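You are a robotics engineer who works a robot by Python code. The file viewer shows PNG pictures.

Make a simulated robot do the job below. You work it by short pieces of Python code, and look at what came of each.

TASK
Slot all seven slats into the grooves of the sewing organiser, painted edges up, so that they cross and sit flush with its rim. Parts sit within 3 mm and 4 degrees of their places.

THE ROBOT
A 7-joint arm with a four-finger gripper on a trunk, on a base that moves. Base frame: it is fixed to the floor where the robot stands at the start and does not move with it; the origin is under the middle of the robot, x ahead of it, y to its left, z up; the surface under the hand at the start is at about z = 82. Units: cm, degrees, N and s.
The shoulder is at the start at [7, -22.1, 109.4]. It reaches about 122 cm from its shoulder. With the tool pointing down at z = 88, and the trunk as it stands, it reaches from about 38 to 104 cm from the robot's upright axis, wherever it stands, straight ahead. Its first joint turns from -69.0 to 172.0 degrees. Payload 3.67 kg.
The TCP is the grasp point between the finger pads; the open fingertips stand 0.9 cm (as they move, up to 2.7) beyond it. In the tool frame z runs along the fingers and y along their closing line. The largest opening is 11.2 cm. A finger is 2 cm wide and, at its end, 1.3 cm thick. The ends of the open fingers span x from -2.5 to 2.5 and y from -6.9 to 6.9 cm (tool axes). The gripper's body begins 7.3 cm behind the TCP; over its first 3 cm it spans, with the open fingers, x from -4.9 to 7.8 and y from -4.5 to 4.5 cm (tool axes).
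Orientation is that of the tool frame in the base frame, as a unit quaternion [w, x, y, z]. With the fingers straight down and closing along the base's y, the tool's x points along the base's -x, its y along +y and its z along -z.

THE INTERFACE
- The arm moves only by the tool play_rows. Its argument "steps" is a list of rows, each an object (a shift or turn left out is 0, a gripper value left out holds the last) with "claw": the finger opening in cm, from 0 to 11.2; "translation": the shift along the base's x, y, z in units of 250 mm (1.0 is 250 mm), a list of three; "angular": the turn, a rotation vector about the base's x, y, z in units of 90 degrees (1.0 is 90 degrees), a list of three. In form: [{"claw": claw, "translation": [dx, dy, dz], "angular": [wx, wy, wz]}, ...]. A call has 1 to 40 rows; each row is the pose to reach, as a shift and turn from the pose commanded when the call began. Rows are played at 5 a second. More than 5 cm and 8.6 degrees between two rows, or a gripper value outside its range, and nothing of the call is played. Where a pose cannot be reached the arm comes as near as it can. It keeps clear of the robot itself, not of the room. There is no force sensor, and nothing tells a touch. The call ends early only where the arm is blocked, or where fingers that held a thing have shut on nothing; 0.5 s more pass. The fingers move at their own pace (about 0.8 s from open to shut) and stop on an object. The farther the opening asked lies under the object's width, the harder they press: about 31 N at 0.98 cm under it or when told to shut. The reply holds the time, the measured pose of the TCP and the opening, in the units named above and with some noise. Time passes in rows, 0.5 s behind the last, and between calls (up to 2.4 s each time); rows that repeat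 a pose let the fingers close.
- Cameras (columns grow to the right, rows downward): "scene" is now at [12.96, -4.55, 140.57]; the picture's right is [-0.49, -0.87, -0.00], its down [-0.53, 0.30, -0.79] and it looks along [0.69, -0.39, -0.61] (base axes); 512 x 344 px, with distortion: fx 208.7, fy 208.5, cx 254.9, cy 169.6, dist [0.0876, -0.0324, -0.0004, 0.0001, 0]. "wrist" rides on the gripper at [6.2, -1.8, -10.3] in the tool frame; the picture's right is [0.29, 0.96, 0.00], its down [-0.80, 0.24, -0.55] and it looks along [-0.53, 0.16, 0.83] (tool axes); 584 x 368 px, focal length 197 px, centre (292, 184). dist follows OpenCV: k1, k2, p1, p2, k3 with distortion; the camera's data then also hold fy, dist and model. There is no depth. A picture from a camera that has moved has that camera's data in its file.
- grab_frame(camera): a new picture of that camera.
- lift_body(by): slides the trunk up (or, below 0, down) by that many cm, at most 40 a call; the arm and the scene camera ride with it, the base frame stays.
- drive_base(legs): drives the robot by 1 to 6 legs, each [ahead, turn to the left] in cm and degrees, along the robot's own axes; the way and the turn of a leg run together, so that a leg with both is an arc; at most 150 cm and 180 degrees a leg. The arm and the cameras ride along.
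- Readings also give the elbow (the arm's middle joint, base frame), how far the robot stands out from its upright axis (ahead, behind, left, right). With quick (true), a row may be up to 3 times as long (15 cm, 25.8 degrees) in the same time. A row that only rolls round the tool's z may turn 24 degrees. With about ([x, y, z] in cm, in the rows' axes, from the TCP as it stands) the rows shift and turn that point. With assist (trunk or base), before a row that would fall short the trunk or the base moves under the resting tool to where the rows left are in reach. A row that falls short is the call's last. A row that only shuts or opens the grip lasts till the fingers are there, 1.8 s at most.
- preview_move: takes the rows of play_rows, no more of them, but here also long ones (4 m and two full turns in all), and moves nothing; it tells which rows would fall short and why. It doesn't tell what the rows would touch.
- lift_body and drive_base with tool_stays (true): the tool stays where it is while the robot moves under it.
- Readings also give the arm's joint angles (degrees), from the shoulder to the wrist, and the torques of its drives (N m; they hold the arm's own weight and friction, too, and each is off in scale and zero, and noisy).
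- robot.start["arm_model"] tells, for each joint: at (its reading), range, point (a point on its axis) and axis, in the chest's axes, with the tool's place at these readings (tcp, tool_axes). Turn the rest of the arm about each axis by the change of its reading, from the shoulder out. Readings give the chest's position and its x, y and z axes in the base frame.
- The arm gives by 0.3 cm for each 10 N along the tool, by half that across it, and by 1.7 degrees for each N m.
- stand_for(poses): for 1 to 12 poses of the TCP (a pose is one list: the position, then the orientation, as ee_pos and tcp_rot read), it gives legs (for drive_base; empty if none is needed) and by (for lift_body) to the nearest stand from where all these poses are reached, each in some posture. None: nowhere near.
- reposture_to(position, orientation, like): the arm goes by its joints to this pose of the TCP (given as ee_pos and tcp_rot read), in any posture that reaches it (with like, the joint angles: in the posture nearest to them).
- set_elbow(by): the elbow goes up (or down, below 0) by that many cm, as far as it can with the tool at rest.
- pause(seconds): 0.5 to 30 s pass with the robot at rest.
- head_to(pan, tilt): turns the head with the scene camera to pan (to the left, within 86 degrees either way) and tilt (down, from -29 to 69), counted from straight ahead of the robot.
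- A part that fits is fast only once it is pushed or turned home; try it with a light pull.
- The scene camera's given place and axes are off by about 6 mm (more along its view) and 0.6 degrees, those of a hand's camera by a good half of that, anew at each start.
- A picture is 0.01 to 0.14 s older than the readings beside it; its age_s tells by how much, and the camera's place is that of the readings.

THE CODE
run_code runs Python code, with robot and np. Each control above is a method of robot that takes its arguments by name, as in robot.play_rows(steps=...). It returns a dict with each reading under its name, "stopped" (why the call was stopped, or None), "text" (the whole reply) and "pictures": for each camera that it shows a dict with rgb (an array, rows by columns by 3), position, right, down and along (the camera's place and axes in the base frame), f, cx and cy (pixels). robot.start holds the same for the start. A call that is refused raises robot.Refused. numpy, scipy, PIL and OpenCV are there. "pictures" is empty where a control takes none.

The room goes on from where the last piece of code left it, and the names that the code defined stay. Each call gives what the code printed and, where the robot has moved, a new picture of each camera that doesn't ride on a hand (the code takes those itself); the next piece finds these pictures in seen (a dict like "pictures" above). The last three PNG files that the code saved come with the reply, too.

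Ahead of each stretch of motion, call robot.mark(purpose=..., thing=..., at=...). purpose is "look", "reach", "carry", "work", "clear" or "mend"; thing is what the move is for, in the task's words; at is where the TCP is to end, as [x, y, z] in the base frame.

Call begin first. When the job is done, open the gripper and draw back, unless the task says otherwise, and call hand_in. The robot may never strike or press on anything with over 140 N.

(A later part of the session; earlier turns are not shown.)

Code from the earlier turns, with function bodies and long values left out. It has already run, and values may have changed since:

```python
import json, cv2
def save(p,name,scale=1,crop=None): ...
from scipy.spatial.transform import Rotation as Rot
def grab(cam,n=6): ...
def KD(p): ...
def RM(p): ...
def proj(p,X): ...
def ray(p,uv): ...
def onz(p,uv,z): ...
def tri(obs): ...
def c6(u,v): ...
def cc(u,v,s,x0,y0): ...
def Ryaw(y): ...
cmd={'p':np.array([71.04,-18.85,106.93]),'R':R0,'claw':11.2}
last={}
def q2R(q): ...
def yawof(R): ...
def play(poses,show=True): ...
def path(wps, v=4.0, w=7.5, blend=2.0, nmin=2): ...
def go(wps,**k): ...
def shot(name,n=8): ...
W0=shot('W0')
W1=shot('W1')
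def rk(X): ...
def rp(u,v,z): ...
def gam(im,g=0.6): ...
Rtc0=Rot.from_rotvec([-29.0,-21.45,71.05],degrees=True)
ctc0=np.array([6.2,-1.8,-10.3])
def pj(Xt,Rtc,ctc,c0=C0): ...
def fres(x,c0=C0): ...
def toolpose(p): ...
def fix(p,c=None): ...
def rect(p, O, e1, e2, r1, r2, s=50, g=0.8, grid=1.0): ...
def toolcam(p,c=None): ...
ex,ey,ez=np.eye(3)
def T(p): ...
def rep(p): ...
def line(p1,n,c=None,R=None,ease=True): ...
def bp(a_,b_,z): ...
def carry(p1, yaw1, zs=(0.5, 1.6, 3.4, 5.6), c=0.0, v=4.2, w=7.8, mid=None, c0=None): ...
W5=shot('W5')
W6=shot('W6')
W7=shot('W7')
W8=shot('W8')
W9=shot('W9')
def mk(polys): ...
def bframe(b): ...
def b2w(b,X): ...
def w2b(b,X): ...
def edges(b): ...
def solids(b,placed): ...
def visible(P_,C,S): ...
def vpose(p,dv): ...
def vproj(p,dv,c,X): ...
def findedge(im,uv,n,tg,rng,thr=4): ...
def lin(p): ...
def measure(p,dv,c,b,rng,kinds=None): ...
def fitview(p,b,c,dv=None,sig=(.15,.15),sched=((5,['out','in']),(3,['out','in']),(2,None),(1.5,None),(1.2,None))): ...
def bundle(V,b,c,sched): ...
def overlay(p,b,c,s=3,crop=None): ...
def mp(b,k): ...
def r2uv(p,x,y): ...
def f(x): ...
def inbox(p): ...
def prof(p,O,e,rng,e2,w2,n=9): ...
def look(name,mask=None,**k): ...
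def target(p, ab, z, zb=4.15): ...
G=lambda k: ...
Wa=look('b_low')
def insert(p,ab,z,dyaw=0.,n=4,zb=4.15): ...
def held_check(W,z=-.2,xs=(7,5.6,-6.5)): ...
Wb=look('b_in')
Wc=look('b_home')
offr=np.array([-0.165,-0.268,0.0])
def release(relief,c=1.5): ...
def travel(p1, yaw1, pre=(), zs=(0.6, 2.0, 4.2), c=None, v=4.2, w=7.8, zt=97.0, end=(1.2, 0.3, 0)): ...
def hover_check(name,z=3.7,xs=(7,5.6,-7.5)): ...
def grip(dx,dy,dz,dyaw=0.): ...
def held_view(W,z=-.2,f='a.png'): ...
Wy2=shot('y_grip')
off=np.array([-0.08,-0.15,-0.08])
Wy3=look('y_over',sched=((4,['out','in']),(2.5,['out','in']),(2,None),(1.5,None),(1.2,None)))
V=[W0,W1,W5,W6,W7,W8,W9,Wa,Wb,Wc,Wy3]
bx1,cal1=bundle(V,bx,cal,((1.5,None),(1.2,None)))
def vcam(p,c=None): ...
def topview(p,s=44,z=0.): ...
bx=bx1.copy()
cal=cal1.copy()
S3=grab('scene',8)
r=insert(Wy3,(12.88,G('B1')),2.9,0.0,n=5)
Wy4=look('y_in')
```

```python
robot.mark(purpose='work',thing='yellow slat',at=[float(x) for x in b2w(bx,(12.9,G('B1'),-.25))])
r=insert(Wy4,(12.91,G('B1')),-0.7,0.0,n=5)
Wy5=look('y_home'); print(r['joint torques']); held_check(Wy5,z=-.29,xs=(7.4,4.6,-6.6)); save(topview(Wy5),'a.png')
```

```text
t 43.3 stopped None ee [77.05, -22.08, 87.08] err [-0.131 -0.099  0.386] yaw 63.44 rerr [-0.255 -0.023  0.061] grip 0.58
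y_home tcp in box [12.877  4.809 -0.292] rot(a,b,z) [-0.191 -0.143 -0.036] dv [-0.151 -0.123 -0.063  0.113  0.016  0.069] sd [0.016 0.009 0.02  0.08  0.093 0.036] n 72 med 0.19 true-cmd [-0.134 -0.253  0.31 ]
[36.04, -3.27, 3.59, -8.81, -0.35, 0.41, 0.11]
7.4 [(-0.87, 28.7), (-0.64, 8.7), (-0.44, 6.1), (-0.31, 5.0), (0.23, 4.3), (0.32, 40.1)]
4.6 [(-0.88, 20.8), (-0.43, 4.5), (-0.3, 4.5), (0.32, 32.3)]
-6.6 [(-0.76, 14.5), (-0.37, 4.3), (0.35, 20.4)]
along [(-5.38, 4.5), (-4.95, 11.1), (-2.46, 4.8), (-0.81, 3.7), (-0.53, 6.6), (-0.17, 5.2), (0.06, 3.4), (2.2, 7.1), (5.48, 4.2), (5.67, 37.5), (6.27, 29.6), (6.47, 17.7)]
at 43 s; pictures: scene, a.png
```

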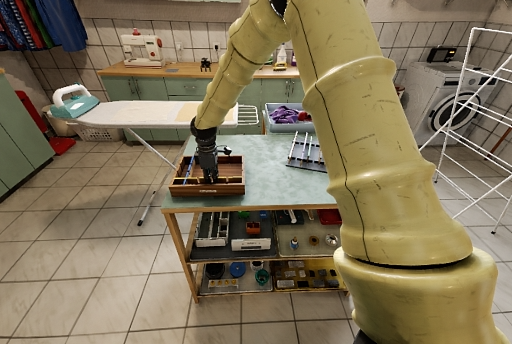

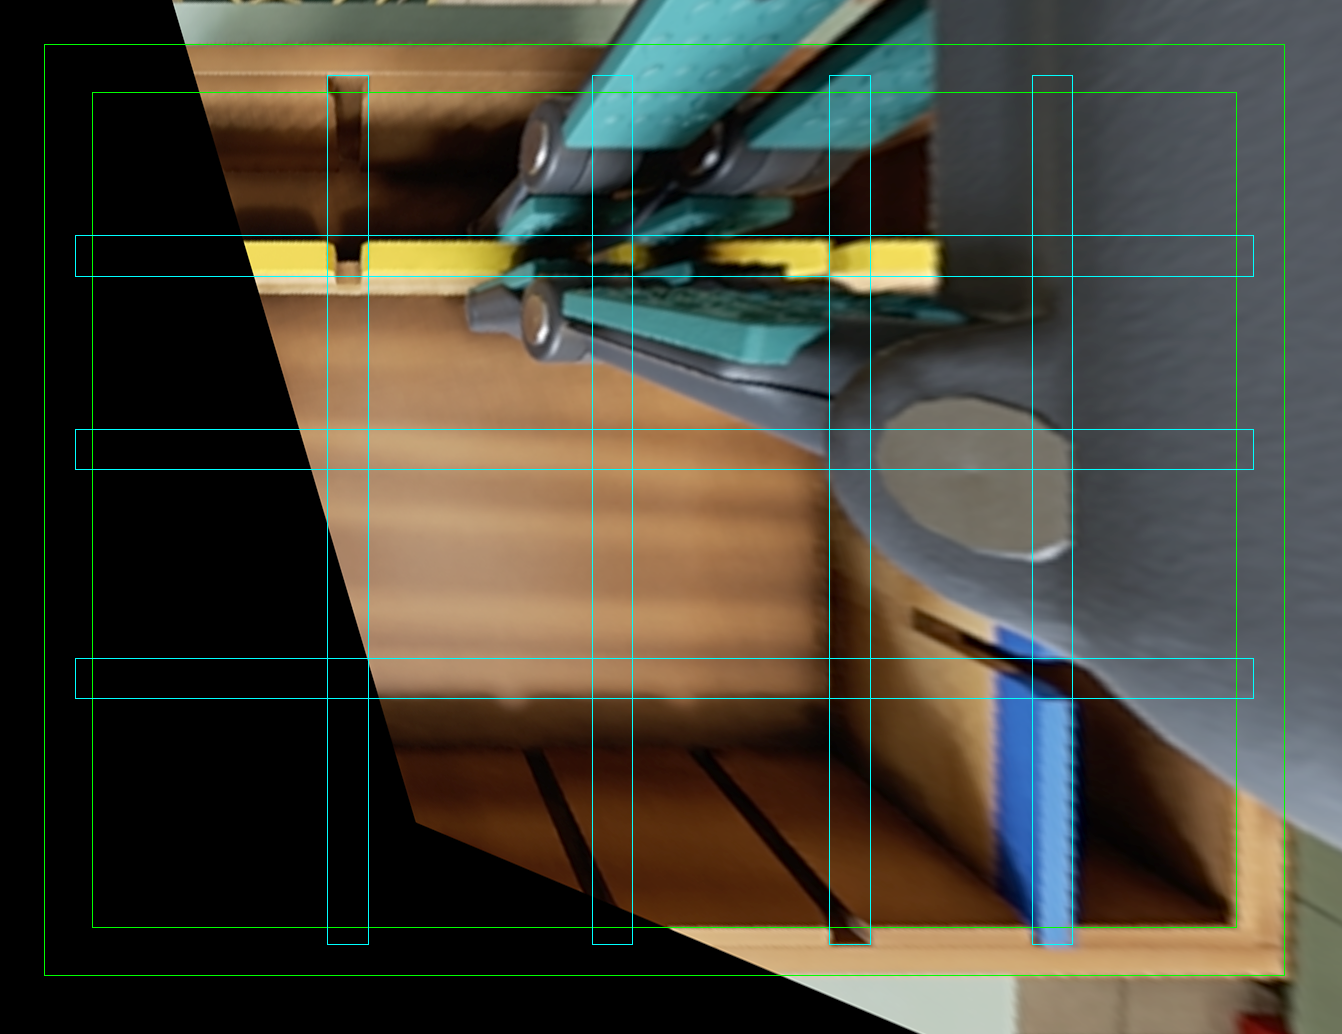

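```python
def prev(poses):
    rows=[{'translation':[float(v) for v in (np.array(p)-cmd['p'])/25],'angular':[0,0,float((y-cmd['yaw'])/90)]} for p,y in poses]
    print(robot.preview_move(steps=rows)['text'])
pr_=rp(3.3,-8.84,90.7)-offr
prev([(cmd['p']+[0,0,6],63.4),((cmd['p']+pr_)/2+[0,0,7],99),(pr_,134.5),(pr_-[0,0,4],134.5),(pr_+[0,0,4],134.5),((cmd['p']+pr_)/2+[0,0,7],54),(b2w(bx,(G('A3'),9.3,5)),-26.6)])
print(last['text'])
```

```text
every row is in reach
t: 43.3
ee_pos: [77.05, -22.08, 87.08]
tcp_rot: [-0.001, -0.526, 0.851, -0.002]
grip_width: 0.58
joint angles: [136.1, 10.8, 10.4, 99.7, -24.0, -40.0, -44.4]
joint torques: [36.04, -3.27, 3.59, -8.81, -0.35, 0.41, 0.11]
elbow: [45.03, -31.15, 143.88]
joints allow a turn about the tool's z of: [150.0, -150.0]
trunk travel left (down, up): [-54.2, 29.8]
robot x, y, heading: [0.24, -0.01, -0.1]
stands out: [83.7, 28.0, 30.0, 38.7]
chest position: [-0.04, -0.07, 109.48]
chest axes: [[1.0, -0.0001, 0.0007], [0.0001, 1.0, 0.0], [-0.0007, 0.0, 1.0]]
head pan, tilt: [-29.6, 37.5]
at 43 s; pictures: scene
```

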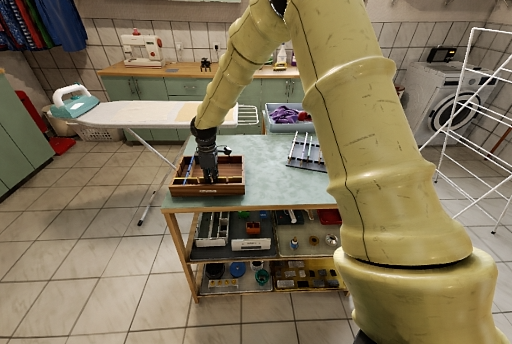

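```python
placed=['A4','B1']
robot.mark(purpose='clear',thing='yellow slat',at=[float(x) for x in cmd['p']+[0,0,.35]])
r=play(release(.35))
robot.mark(purpose='reach',thing='red slat',at=[float(x) for x in rp(3.3,-8.84,86.8)])
r=travel(pr_,134.5)
print(r['joint angles'])
Wr=hover_check('r_hover',z=3.75,xs=(7.5,4.5,-7.5)); save(Wr,'w.png',2)
```

```text
t 44.1 stopped None ee [77.06, -22.11, 87.05] err [-0.121 -0.129  0.006] yaw 63.44 rerr [-0.255 -0.023  0.061] grip 1.47
t 49.3 stopped None ee [73.41, -80.16, 91.05] err [-0.133  0.408  0.35 ] yaw 134.72 rerr [-0.061  0.15   0.216] grip 1.47
[136.7, 55.3, 9.4, 66.1, -49.4, -68.8, -149.8]
r_hover tool [ 73.378 -80.251  90.902] t-cmd [-0.165  0.316  0.202] t-ee [-0.032 -0.091 -0.148] rot [0.041 0.098 0.094]
7.5 [(-0.52, 7.4), (-0.25, 7.5), (-0.15, 12.4), (-0.05, 14.6), (0.58, 13.0), (0.68, 7.0)]
4.5 [(-0.55, 8.3), (-0.39, 4.8), (-0.16, 7.1), (-0.06, 11.5), (0.56, 14.0), (0.67, 9.4)]
-7.5 [(-0.73, 4.4), (-0.15, 5.9), (0.54, 5.1), (0.68, 4.6)]
along [(-10.63, 3.7), (-4.84, 4.9), (-4.32, 5.1), (-0.19, 4.9), (0.13, 12.7), (0.79, 5.1), (8.62, 10.3)]
at 49 s; pictures: scene, a.png, w.png
```

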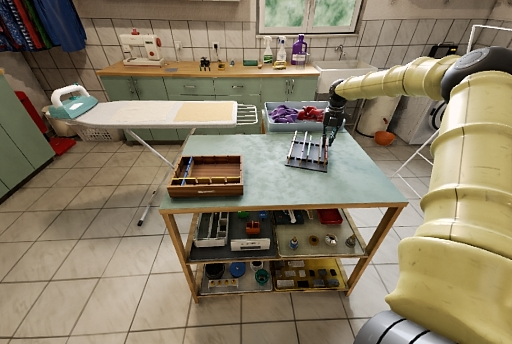

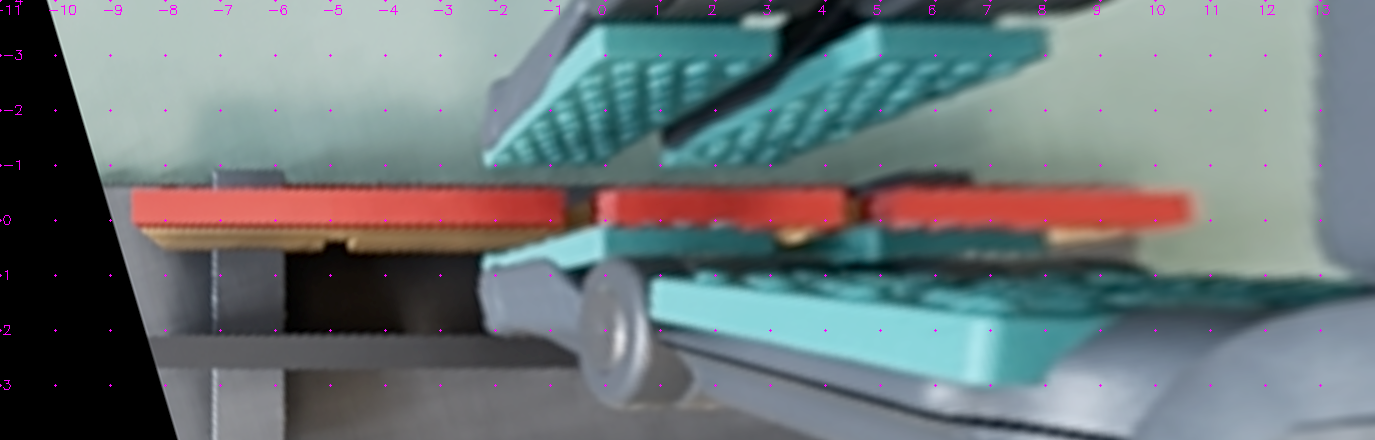

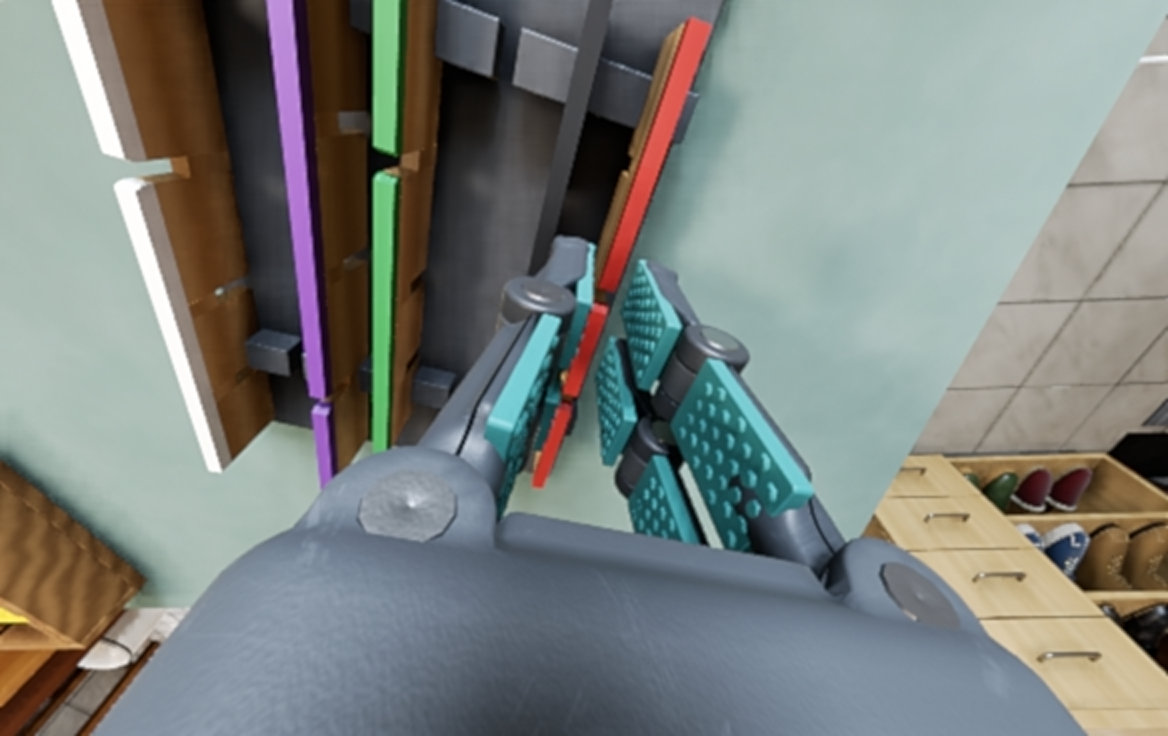

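```python
Wr=hover_check('r_hover2',z=3.9,xs=(7.5,4.5,-7.5)); print(last['text'])
```

```text
r_hover2 tool [ 73.378 -80.251  90.902] t-cmd [-0.165  0.316  0.202] t-ee [-0.032 -0.091 -0.148] rot [0.041 0.098 0.094]
7.5 [(-0.51, 7.4), (-0.23, 7.3), (-0.12, 12.1), (-0.03, 14.0), (0.61, 12.5), (0.71, 6.6)]
4.5 [(-0.53, 7.9), (-0.37, 4.7), (-0.14, 6.9), (-0.03, 11.2), (0.59, 13.6), (0.7, 9.2)]
-7.5 [(-0.71, 4.6), (-0.54, 3.3), (-0.11, 5.8), (0.57, 5.3), (0.72, 4.9)]
along [(-10.8, 3.5), (-4.96, 4.5), (-4.43, 5.1), (-0.26, 4.6), (0.07, 12.4), (0.72, 5.0), (8.65, 9.9)]
t: 49.3
ee_pos: [73.41, -80.16, 91.05]
tcp_rot: [0.001, 0.923, -0.385, -0.001]
grip_width: 1.47
joint angles: [136.7, 55.3, 9.4, 66.1, -49.4, -68.8, -149.8]
joint torques: [32.8, -33.49, 12.24, -10.96, -0.22, -0.24, 0.29]
elbow: [30.29, -64.61, 129.06]
joints allow a turn about the tool's z of: [360.0, -20.0]
trunk travel left (down, up): [-54.2, 29.8]
robot x, y, heading: [0.24, -0.01, -0.1]
stands out: [81.5, 28.0, 30.0, 85.7]
chest position: [0.09, -0.98, 109.59]
chest axes: [[1.0, 0.0, -0.0003], [0.0, 1.0, 0.0073], [0.0003, -0.0073, 1.0]]
head pan, tilt: [-29.6, 37.5]
at 49 s; pictures: a.png
```

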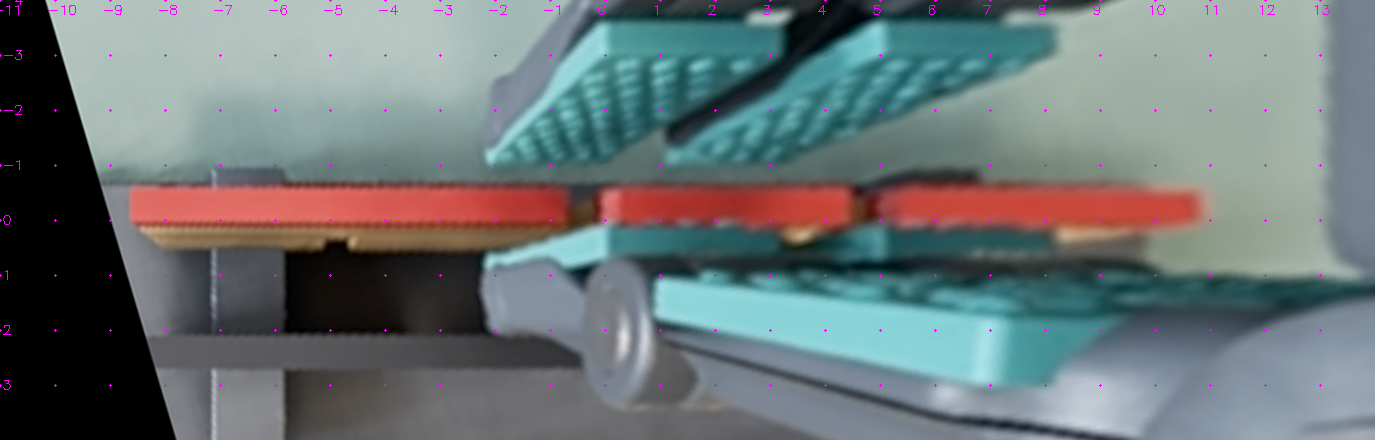

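```python
pg=cmd['p']+cmd['R'].apply([0.11,0.15,4.1])
r=play([(np.r_[pg[:2],p[2]],R,c) for p,R,c in line(pg,5)]); print(r['chest position'],r['joint angles'])
Wr2=shot('r_low');rep(Wr2);held_check(Wr2,z=-.2);held_view(Wr2)
```

```text
t 51.3 stopped None ee [73.47, -80.61, 86.7] err [-0.043  0.141  0.1  ] yaw 134.72 rerr [-0.061  0.15   0.216] grip 1.47
[0.13, -0.83, 109.56] [133.0, 55.8, 9.9, 65.8, -48.8, -65.6, -150.3]
r_low tool [ 73.406 -80.552  86.685] t-cmd [-0.107  0.2    0.085] t-ee [-0.064  0.058 -0.015] rot [0.049 0.021 0.011]
7 [(-0.85, 7.2), (-0.55, 6.5), (-0.42, 18.3), (-0.32, 18.8), (0.33, 11.8), (0.54, 5.4)]
5.6 [(-0.88, 5.8), (-0.55, 5.5), (-0.42, 15.2), (-0.32, 19.8), (0.33, 13.1), (0.54, 6.9)]
-6.5 [(-0.83, 4.4), (-0.46, 5.6), (-0.32, 9.1), (0.32, 7.7), (0.48, 4.4)]
along [(-5.29, 7.0), (-4.88, 8.1), (-0.65, 7.6), (-0.27, 12.0), (0.34, 8.4)]
at 51 s; pictures: scene, a.png
```

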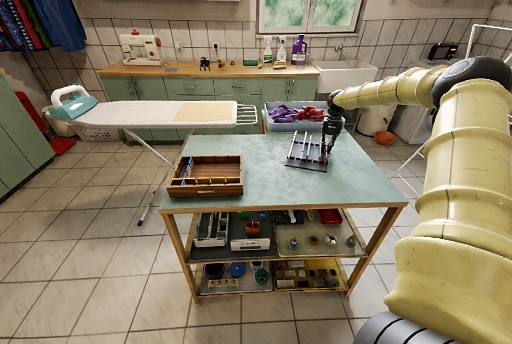

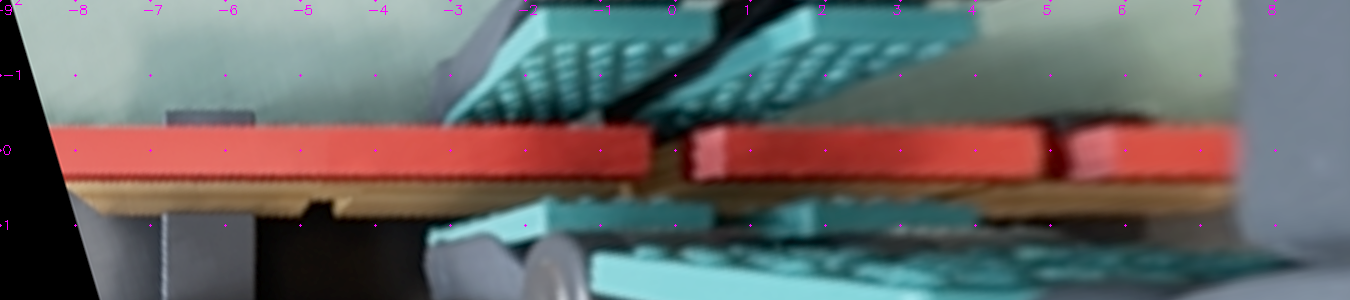

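```python
r=play([(cmd['p'],cmd['R'],0.)])
Wr3=shot('r_grip');rep(Wr3);held_check(Wr3,z=-.2)
assert 0.4<r['grip_width']<0.75
robot.mark(purpose='carry',thing='red slat',at=[float(x) for x in b2w(bx,(G('A3'),9.05,-.2))])
off=np.array([-0.12,-0.2,-0.07])
r=travel(b2w(bx,(G('A3'),9.05,5.6))-off,bx[2],zs=(0.5,1.6,3.4,5.8),v=3.3,w=6.5,zt=98)
SCH=((4,['out','in']),(2.5,['out','in']),(2,None),(1.5,None),(1.2,None))
Wr4=look('r_over',sched=SCH); print(r['joint torques'],r['joint angles'],r['chest position']); held_check(Wr4); save(topview(Wr4),'a.png')
save(np.vstack([rect(toolcam(W),np.array([0,0,-0.2]),-ex,-ey,(-9,9),(-2,2),75) for W in (Wr3,Wr4)]),'b.png')
```

```text
t 52.6 stopped None ee [73.48, -80.62, 86.76] err [-0.033  0.131  0.16 ] yaw 134.72 rerr [0.044 0.106 0.216] grip 0.59
r_grip tool [ 73.509 -80.646  86.772] t-cmd [-0.004  0.105  0.172] t-ee [ 0.029 -0.026  0.012] rot [ 0.179 -0.077  0.093]
7 [(-0.84, 7.4), (-0.52, 6.9), (-0.41, 17.1), (-0.3, 18.0), (0.34, 10.8), (0.51, 4.9)]
5.6 [(-0.84, 5.0), (-0.74, 5.4), (-0.54, 5.6), (-0.4, 14.2), (-0.31, 18.7), (0.34, 13.2), (0.51, 7.8)]
-6.5 [(-0.79, 4.6), (-0.43, 5.8), (-0.3, 8.1), (0.35, 6.3), (0.48, 4.3)]
along [(-5.38, 5.6), (-4.94, 7.4), (-0.7, 8.3), (-0.32, 8.0), (0.29, 5.0)]
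t 59.2 stopped None ee [83.26, -19.17, 92.88] err [-0.126 -0.089 -0.085] yaw -26.49 rerr [0.138 0.085 0.089] grip 0.59
r_over tcp in box [18.345  8.995  5.566] rot(a,b,z) [ 0.014 -0.014  0.233] dv [ 0.1    0.01  -0.017 -0.077 -0.081  0.013] sd [0.009 0.014 0.009 0.048 0.056 0.021] n 170 med 0.11 true-cmd [-0.15  -0.136 -0.104]
[44.93, 1.0, -1.8, -14.13, -0.18, -0.32, 0.09] [136.7, -5.2, -2.3, 88.9, 7.3, -48.0, 23.3] [0.1, -0.1, 109.33]
7 [(-0.87, 27.8), (-0.64, 5.1), (-0.54, 4.9), (-0.41, 22.4), (-0.28, 4.1), (0.34, 6.3)]
5.6 [(-0.87, 29.3), (-0.65, 5.0), (-0.54, 4.7), (-0.4, 18.5), (-0.28, 5.2), (0.34, 10.3)]
-6.5 [(-0.8, 18.6), (-0.4, 10.1), (-0.26, 3.1), (0.3, 6.9)]
along [(-5.84, 10.1), (-4.98, 7.2), (-0.66, 7.6)]
at 59 s; pictures: scene, a.png, b.png
```

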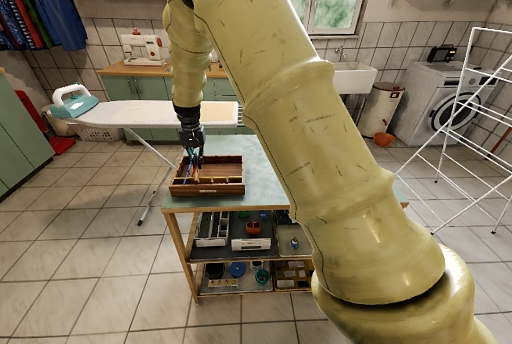

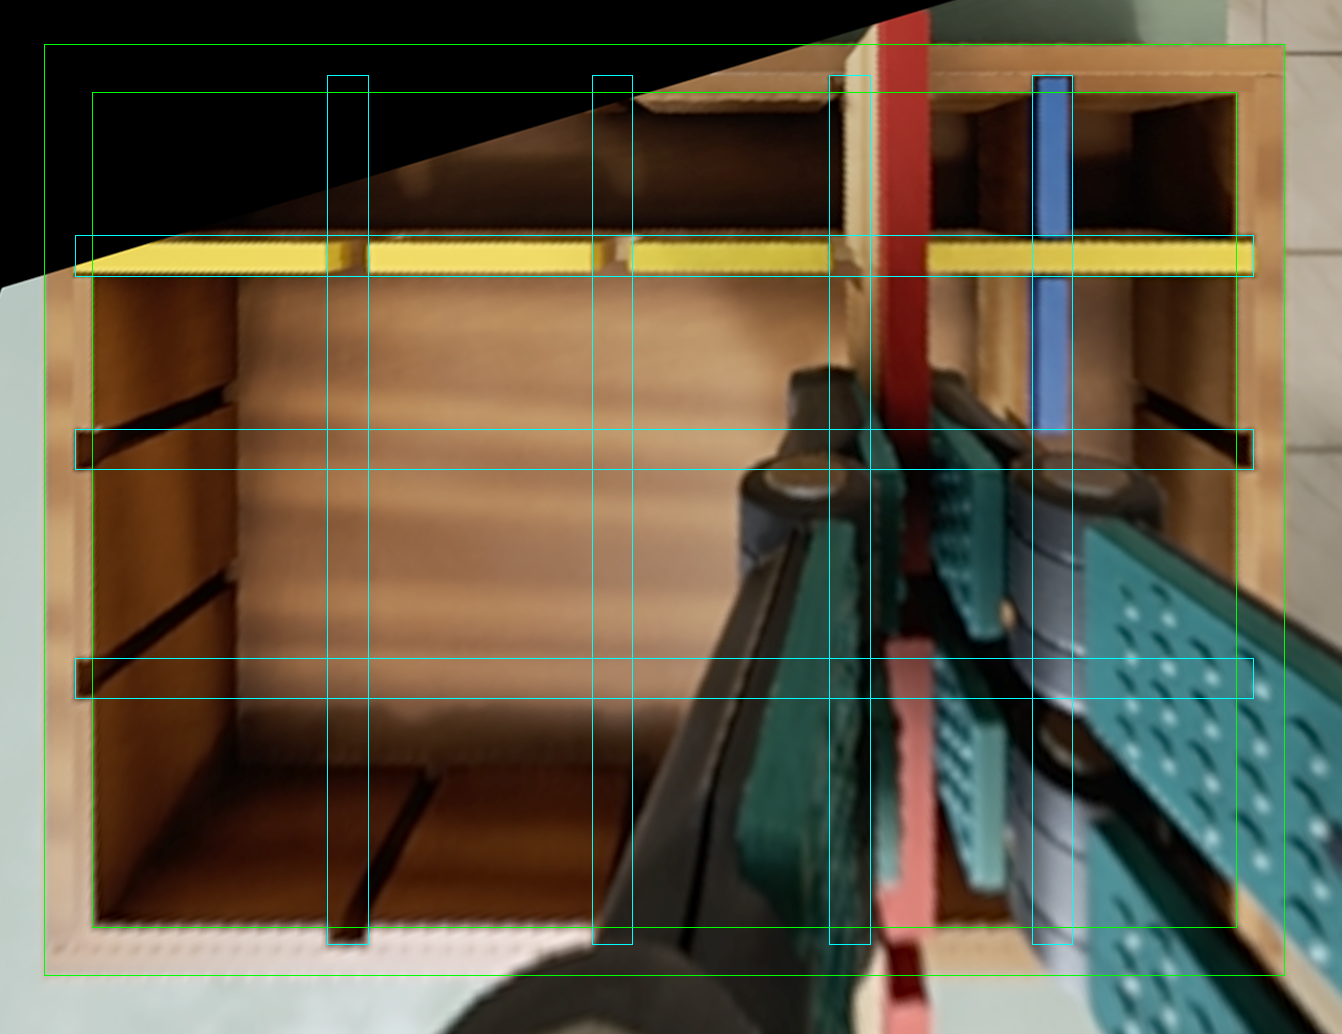

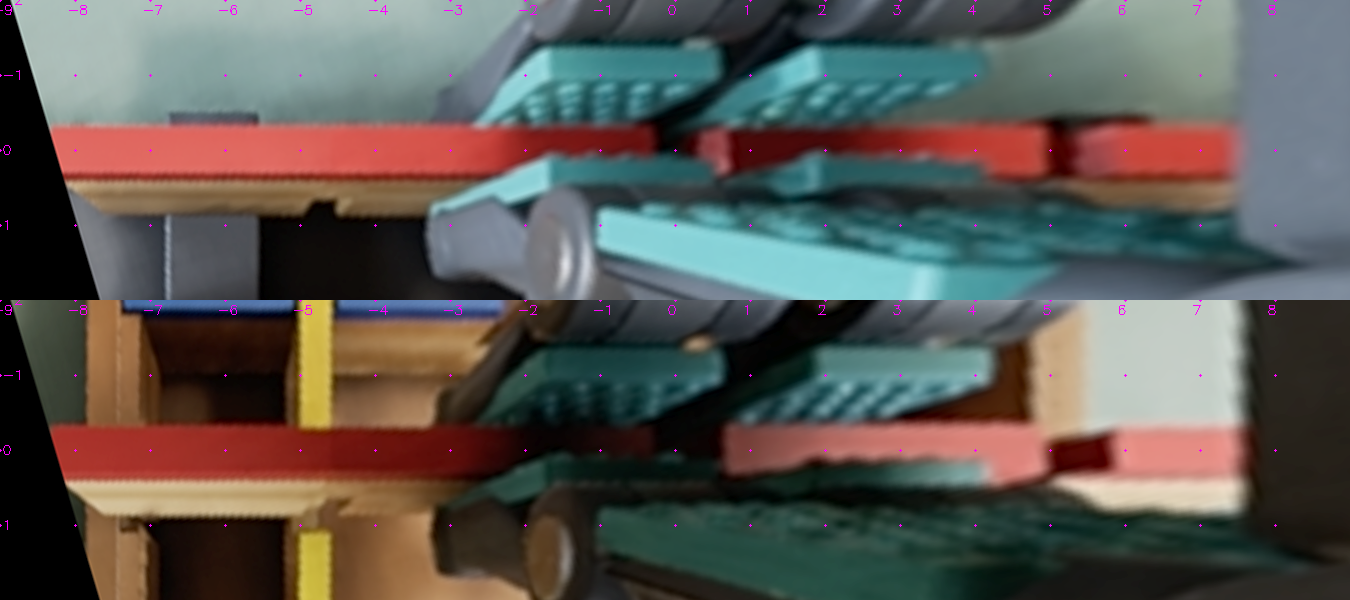

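```python
r=insert(Wr4,(G('A3'),9.01),2.9,-0.12,n=5)
Wr5=look('r_in'); print(r['joint torques']); held_check(Wr5); save(topview(Wr5),'a.png')
```

```text
t 60.7 stopped None ee [83.49, -19.21, 90.29] err [ 0.108 -0.083 -0.009] yaw -26.71 rerr [ 0.249  0.059 -0.014] grip 0.59
r_in tcp in box [18.27   9.107  2.958] rot(a,b,z) [ 0.064  0.084 -0.117] dv [ 0.062 -0.097  0.067  0.008 -0.179 -0.023] sd [0.007 0.016 0.008 0.051 0.06  0.022] n 147 med 0.12 true-cmd [-0.078 -0.207 -0.046]
[45.24, 1.12, -2.68, -14.15, -0.26, -0.02, 0.24]
7 [(-0.86, 22.9), (-0.64, 3.8), (-0.55, 5.8), (-0.41, 21.3), (-0.28, 3.1), (0.34, 12.6)]
5.6 [(-0.87, 23.4), (-0.65, 3.7), (-0.54, 5.8), (-0.4, 17.5), (-0.28, 3.3), (0.34, 11.1)]
-6.5 [(-0.79, 17.4), (-0.4, 10.3), (-0.27, 4.8), (0.36, 13.3)]
along [(-5.83, 10.7), (-4.96, 11.4), (-0.66, 6.9)]
at 61 s; pictures: scene, a.png
```

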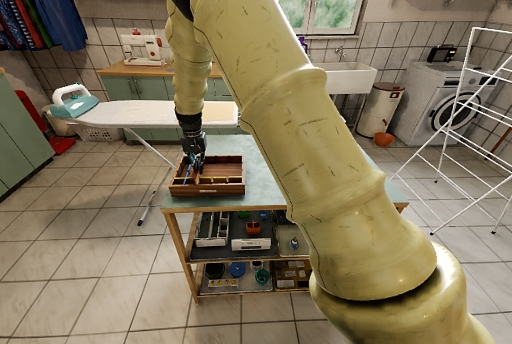

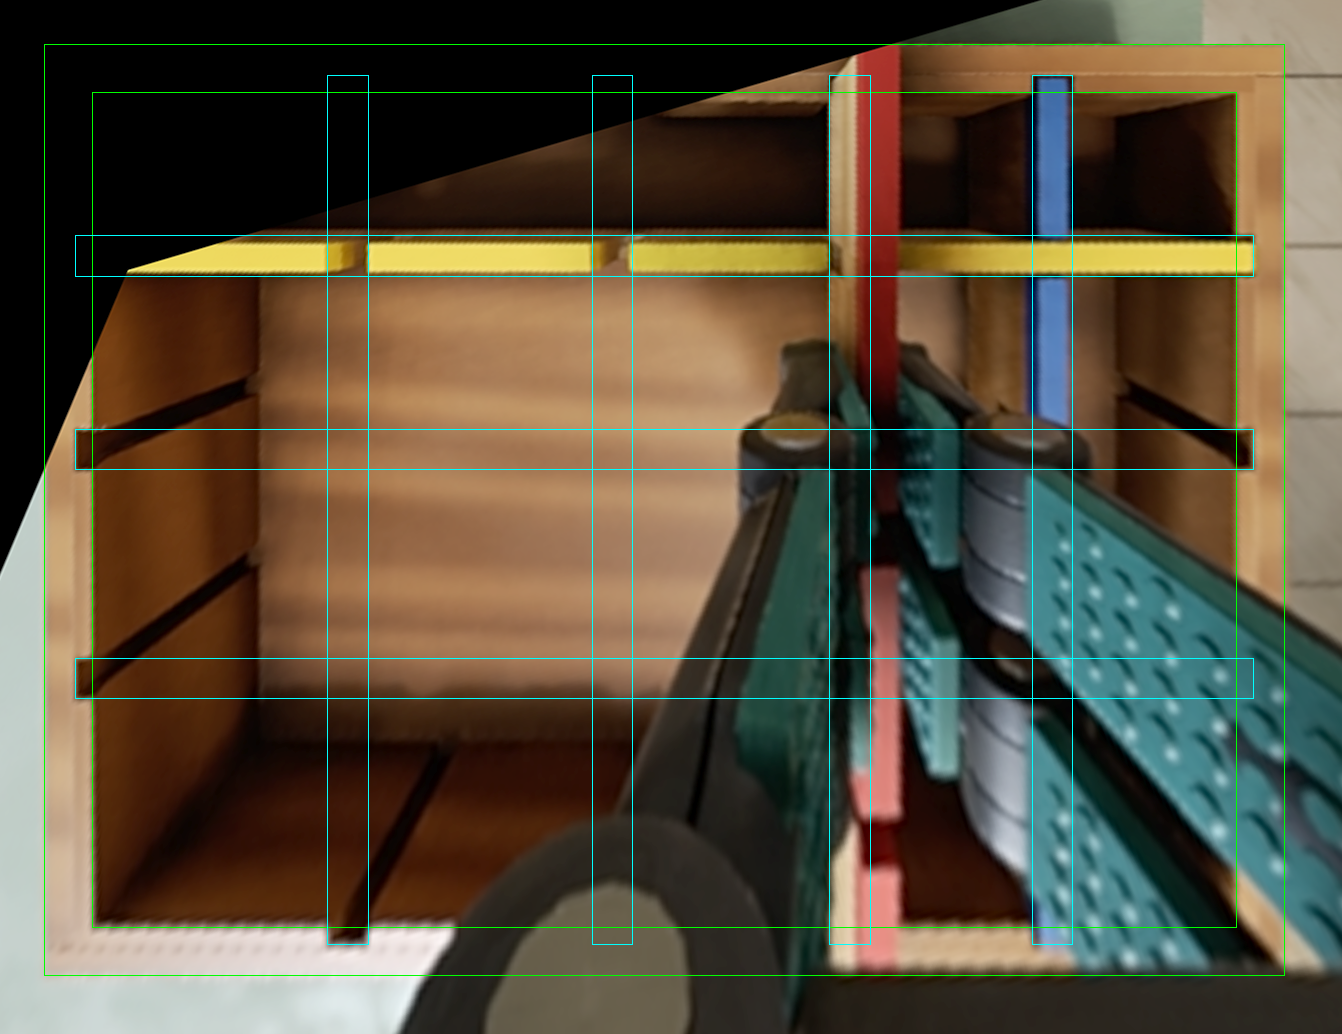

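```python
robot.mark(purpose='work',thing='red slat',at=[float(x) for x in b2w(bx,(G('A3'),9.04,-.2))])
r=insert(Wr5,(G('A3'),9.05),-0.65,0.0,n=5)
Wr6=look('r_home'); print(r['joint torques']); held_check(Wr6); save(topview(Wr6),'a.png')
pw_=rp(2.95,7.42,90.7)-offr
prev([(cmd['p']+[0,0,6],-26.6),(pw_,-45.5),(pw_-[0,0,4],-45.5),(pw_+[0,0,4],-45.5),((cmd['p']+pw_)/2+[0,0,7],-80),(b2w(bx,(G('A2'),G('B2'),5.6)),-116.6),(b2w(bx,(G('A2'),G('B2'),-.7)),-116.6)])
```

```text
t 62.3 stopped None ee [83.12, -19.09, 87.09] err [-0.225 -0.009  0.398] yaw -26.71 rerr [ 0.085 -0.138 -0.014] grip 0.59
r_home tcp in box [18.238  9.006 -0.241] rot(a,b,z) [ 0.006  0.156 -0.043] dv [ 0.071  0.005 -0.095  0.157 -0.068  0.009] sd [0.005 0.013 0.006 0.037 0.071 0.024] n 114 med 0.13 true-cmd [-0.146 -0.236  0.363]
[36.19, 0.98, 0.4, -7.62, 0.06, -0.39, 0.29]
7 [(-0.85, 5.0), (-0.5, 5.0), (-0.41, 6.1), (-0.3, 8.2), (0.34, 16.0)]
5.6 [(-0.85, 6.3), (-0.4, 5.5), (-0.3, 7.7), (0.34, 11.6)]
-6.5 [(-0.77, 7.8), (-0.53, 7.6), (-0.4, 7.3), (-0.27, 8.1), (0.39, 17.4)]
along [(-5.85, 10.7), (-4.98, 11.5), (-0.67, 5.8)]
every row is in reach
at 62 s; pictures: scene, a.png
```

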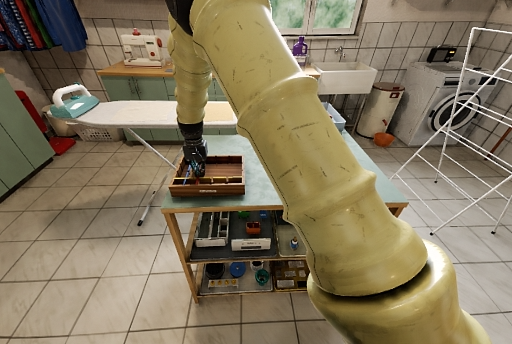

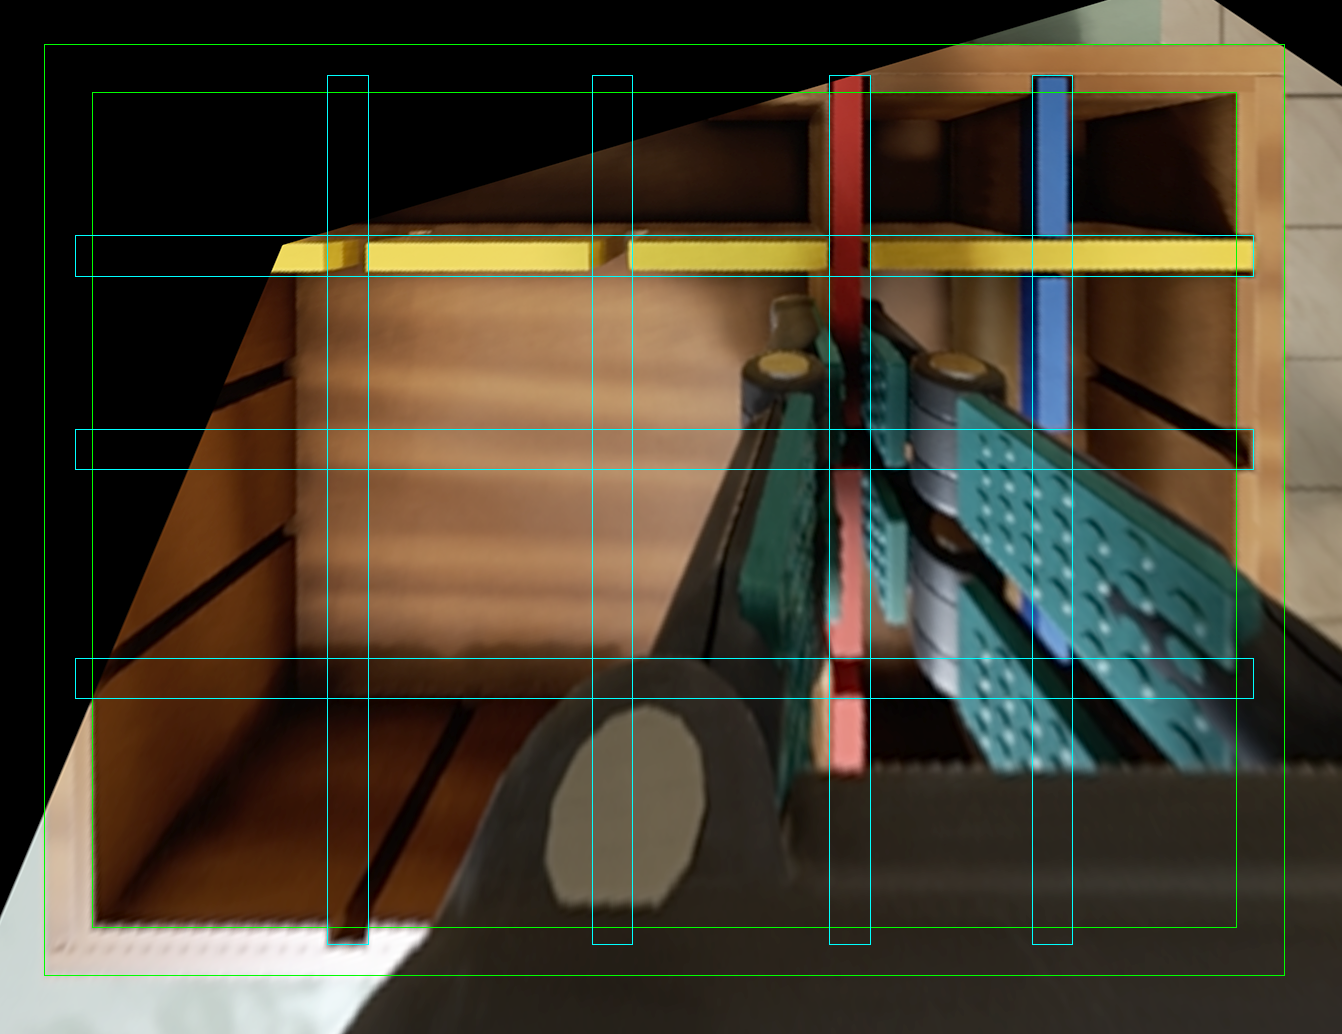

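```python
placed=['A4','B1','A3']
robot.mark(purpose='clear',thing='red slat',at=[float(x) for x in cmd['p']+[0,0,.38]])
r=play(release(.38))
robot.mark(purpose='reach',thing='white slat',at=[float(x) for x in rp(2.95,7.42,86.8)])
r=travel(pw_,-45.55)
print(r['joint angles'],r['chest position'])
Ww=hover_check('w_hover',z=3.75,xs=(7.5,4.0,-8)); save(Ww,'w.png',2)
```

```text
t 63.1 stopped None ee [83.14, -19.07, 87.04] err [-0.205  0.011 -0.032] yaw -26.71 rerr [-0.085  0.138 -0.014] grip 1.47
t 67.8 stopped None ee [84.85, -68.99, 90.73] err [-0.086 -0.029  0.03 ] yaw -45.28 rerr [-0.017  0.256  0.266] grip 1.47
[123.6, 25.3, -18.8, 58.3, 2.7, -62.0, 13.0] [-0.02, -0.08, 109.26]
w_hover tool [ 84.799 -69.117  90.579] t-cmd [-0.137 -0.156 -0.121] t-ee [-0.051 -0.127 -0.151] rot [-0.061  0.347  0.092]
7.5 [(-0.91, 7.0), (-0.59, 26.1), (0.08, 25.2), (0.31, 5.2), (0.54, 3.3)]
4.0 [(-0.94, 6.1), (-0.6, 21.3), (0.07, 19.1), (0.31, 8.0)]
-8 [(-0.66, 14.4), (-0.15, 4.7), (0.07, 14.8), (0.28, 3.6)]
along [(-5.77, 3.8), (-3.93, 6.2), (-3.31, 3.5), (-3.14, 4.0), (-2.98, 3.2), (0.27, 4.2), (2.23, 3.2), (4.27, 3.2), (4.82, 3.1), (6.03, 3.1), (6.1, 3.9), (6.26, 3.1), (6.41, 3.8), (6.48, 3.2), (6.57, 3.5), (6.72, 3.8), (6.79, 3.1), (6.87, 3.4), (7.55, 4.2), (7.72, 5.8), (7.8, 4.5), (7.87, 3.6), (7.94, 4.0), (8.0, 3.4), (8.07, 4.1), (8.14, 3.6), (8.2, 4.1), (8.26, 3.3), (8.33, 3.7), (8.45, 3.3), (8.5, 3.4), (8.85, 4.3), (8.98, 9.6)]
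at 68 s; pictures: scene, a.png, w.png
```

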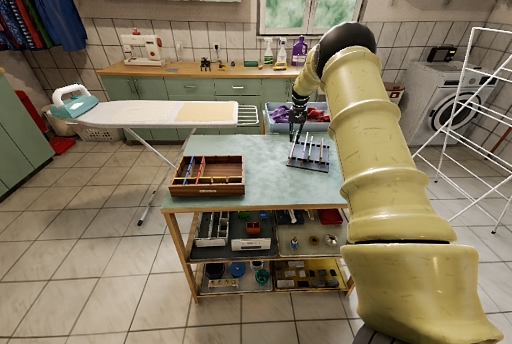

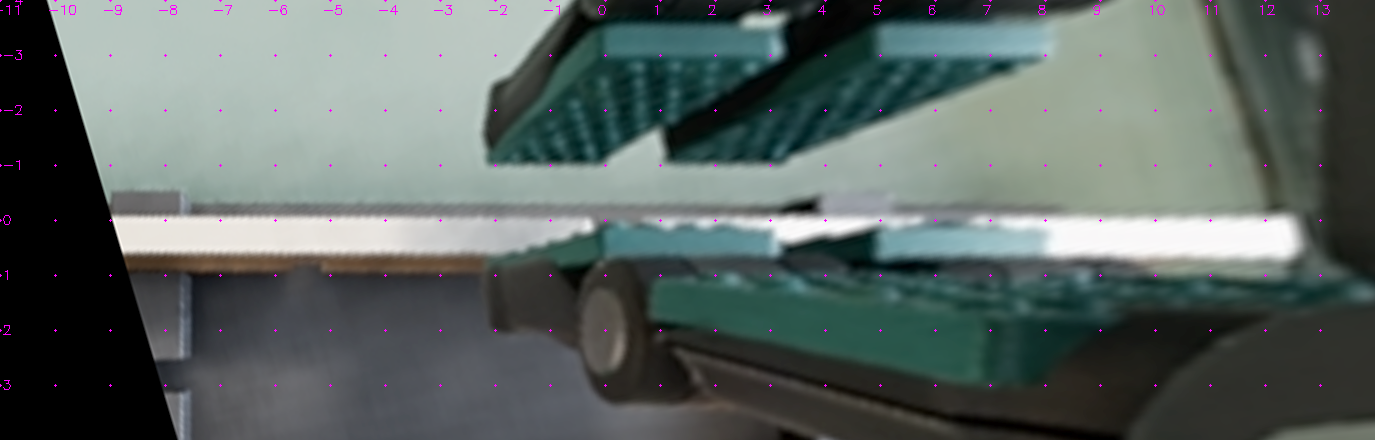

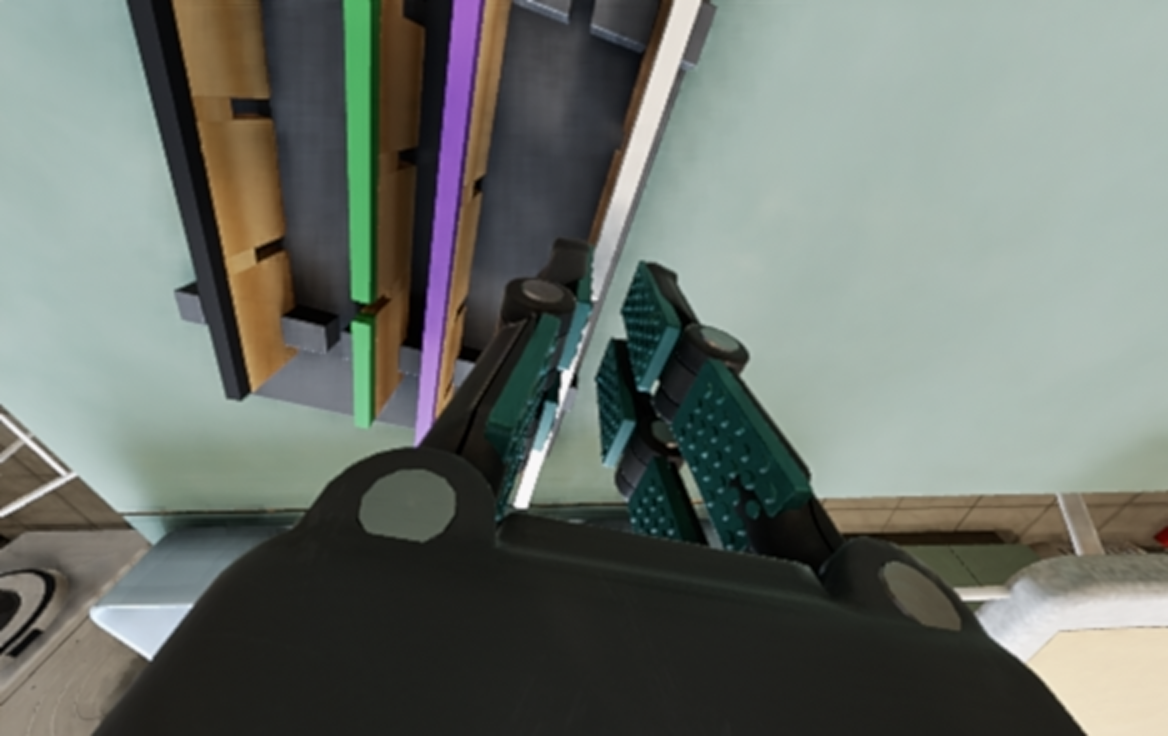

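```python
def grip(dx,dy,dz,dyaw=0.):
    p0=cmd['p'].copy();pg=p0+cmd['R'].apply([dx,dy,dz]);cmd['yaw']+=dyaw;Rg=Ryaw(cmd['yaw'])
    rows=[(np.r_[p0[:2]+(pg-p0)[:2]*k,p[2]],R,c) for (p,R,c),k in zip(line(pg,4,R=Rg),(.7,1,1,1))]
    return play(rows+[(pg,Rg,0.0)])
r=grip(-0.18,-0.27,3.87)
Ww2=shot('w_grip');rep(Ww2);held_check(Ww2,xs=(7.4,4.0,-7.0));save(rect(toolcam(Ww2),np.array([0,0,-.25]),-ex,-ey,(-9,9),(-2,2),75,g=1.2),'a.png');save(Ww2,'w.png',2)
```

```text
t 69.5 stopped None ee [84.81, -69.19, 86.81] err [-0.059  0.089 -0.02 ] yaw -45.28 rerr [0.027 0.361 0.266] grip 0.62
w_grip tool [ 84.609 -69.412  86.735] t-cmd [-0.26  -0.134 -0.095] t-ee [-0.201 -0.222 -0.075] rot [-0.036  0.379  0.199]
7.4 [(-0.85, 7.3), (-0.45, 10.8), (-0.33, 35.1), (0.3, 32.7), (0.39, 3.3), (0.53, 3.6)]
4.0 [(-0.86, 7.8), (-0.46, 6.2), (-0.33, 26.5), (0.31, 18.0)]
-7.0 [(-0.82, 7.9), (-0.34, 13.6), (0.33, 16.6)]
along [(-6.43, 10.0), (-5.96, 4.6), (-5.51, 15.9), (-0.4, 18.2), (0.52, 17.3)]
at 70 s; pictures: scene, a.png, w.png
```

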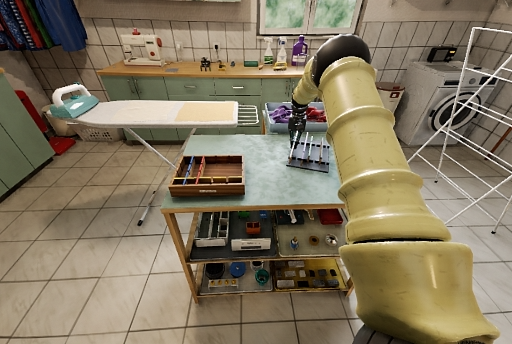

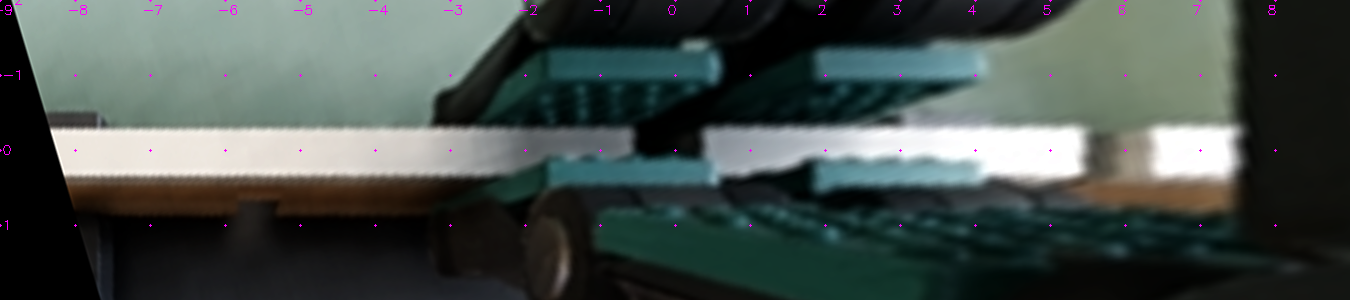

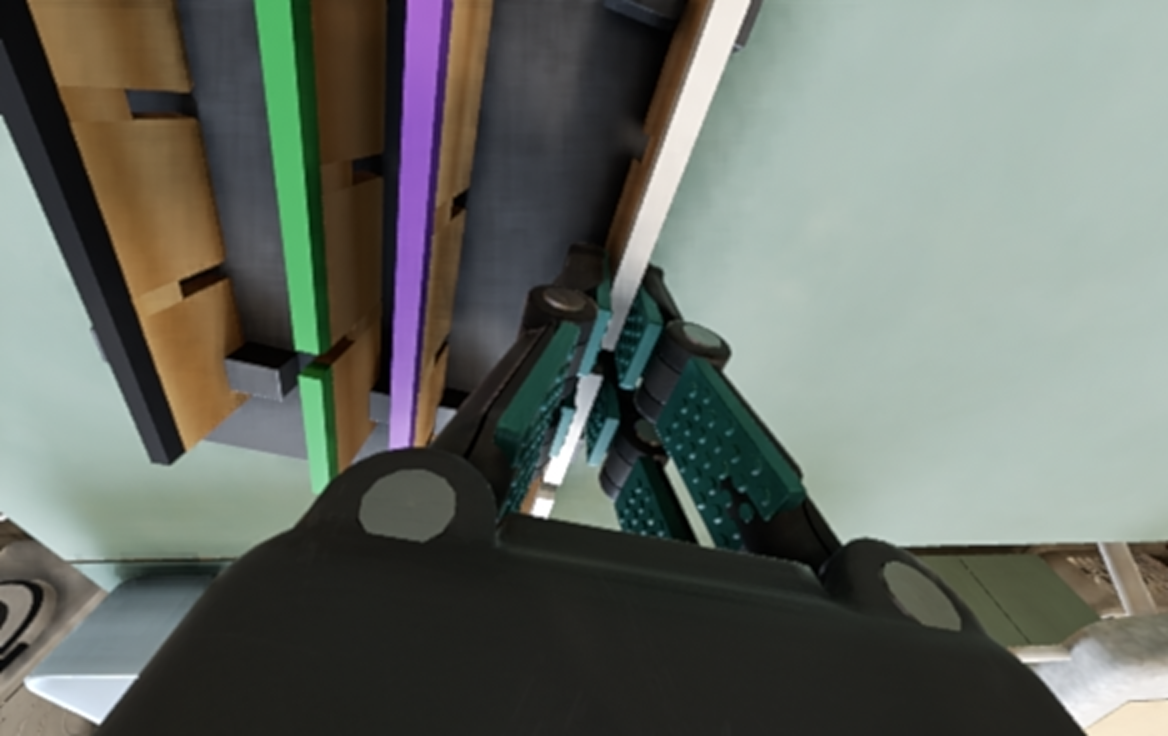

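```python
robot.mark(purpose='carry',thing='white slat',at=[float(x) for x in b2w(bx,(12.825,G('B2'),-.23))])
r=travel(b2w(bx,(12.825,G('B2'),5.6))-off,bx[2]-90,zs=(0.5,1.6,3.4,5.8),v=3.3,w=6.0,zt=98)
Ww3=look('w_over',sched=SCH); print(r['joint torques'],r['joint angles'],r['chest position']); held_check(Ww3,xs=(7.4,4.0,-7.0)); save(topview(Ww3),'a.png');S3=grab('scene',8); save(S3,'s.png',12,(160,145,255,205))
```

```text
t 74.3 stopped None ee [81.21, -23.9, 93.04] err [0.133 0.148 0.075] yaw -116.40 rerr [0.097 0.06  0.175] grip 0.62
w_over tcp in box [13.054  9.392  5.719] rot(a,b,z) [ 0.19  -0.085  0.051] dv [ 0.161 -0.024 -0.112 -0.145  0.028  0.051] sd [0.021 0.015 0.011 0.085 0.09  0.043] n 97 med 0.12 true-cmd [ 0.148 -0.078  0.049]
[43.8, 2.22, -6.72, -12.76, -0.14, -0.32, 0.14] [136.5, -12.6, -15.6, 92.5, 26.5, -49.6, 95.6] [-0.04, -0.03, 109.29]
7.4 [(-0.86, 13.0), (-0.68, 3.9), (-0.46, 12.1), (-0.33, 22.5), (0.3, 40.9), (0.39, 3.4)]
4.0 [(-0.85, 3.1), (-0.45, 8.9), (-0.33, 17.9), (0.31, 26.7), (0.4, 3.2)]
-7.0 [(-0.86, 8.1), (-0.33, 9.6), (0.31, 7.2)]
along [(-6.44, 7.0), (-5.93, 4.0), (-5.49, 11.4), (-2.43, 10.8), (-0.45, 3.1), (-0.09, 5.0), (0.15, 3.4), (2.28, 16.1)]
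at 74 s; pictures: scene, a.png, s.png
```

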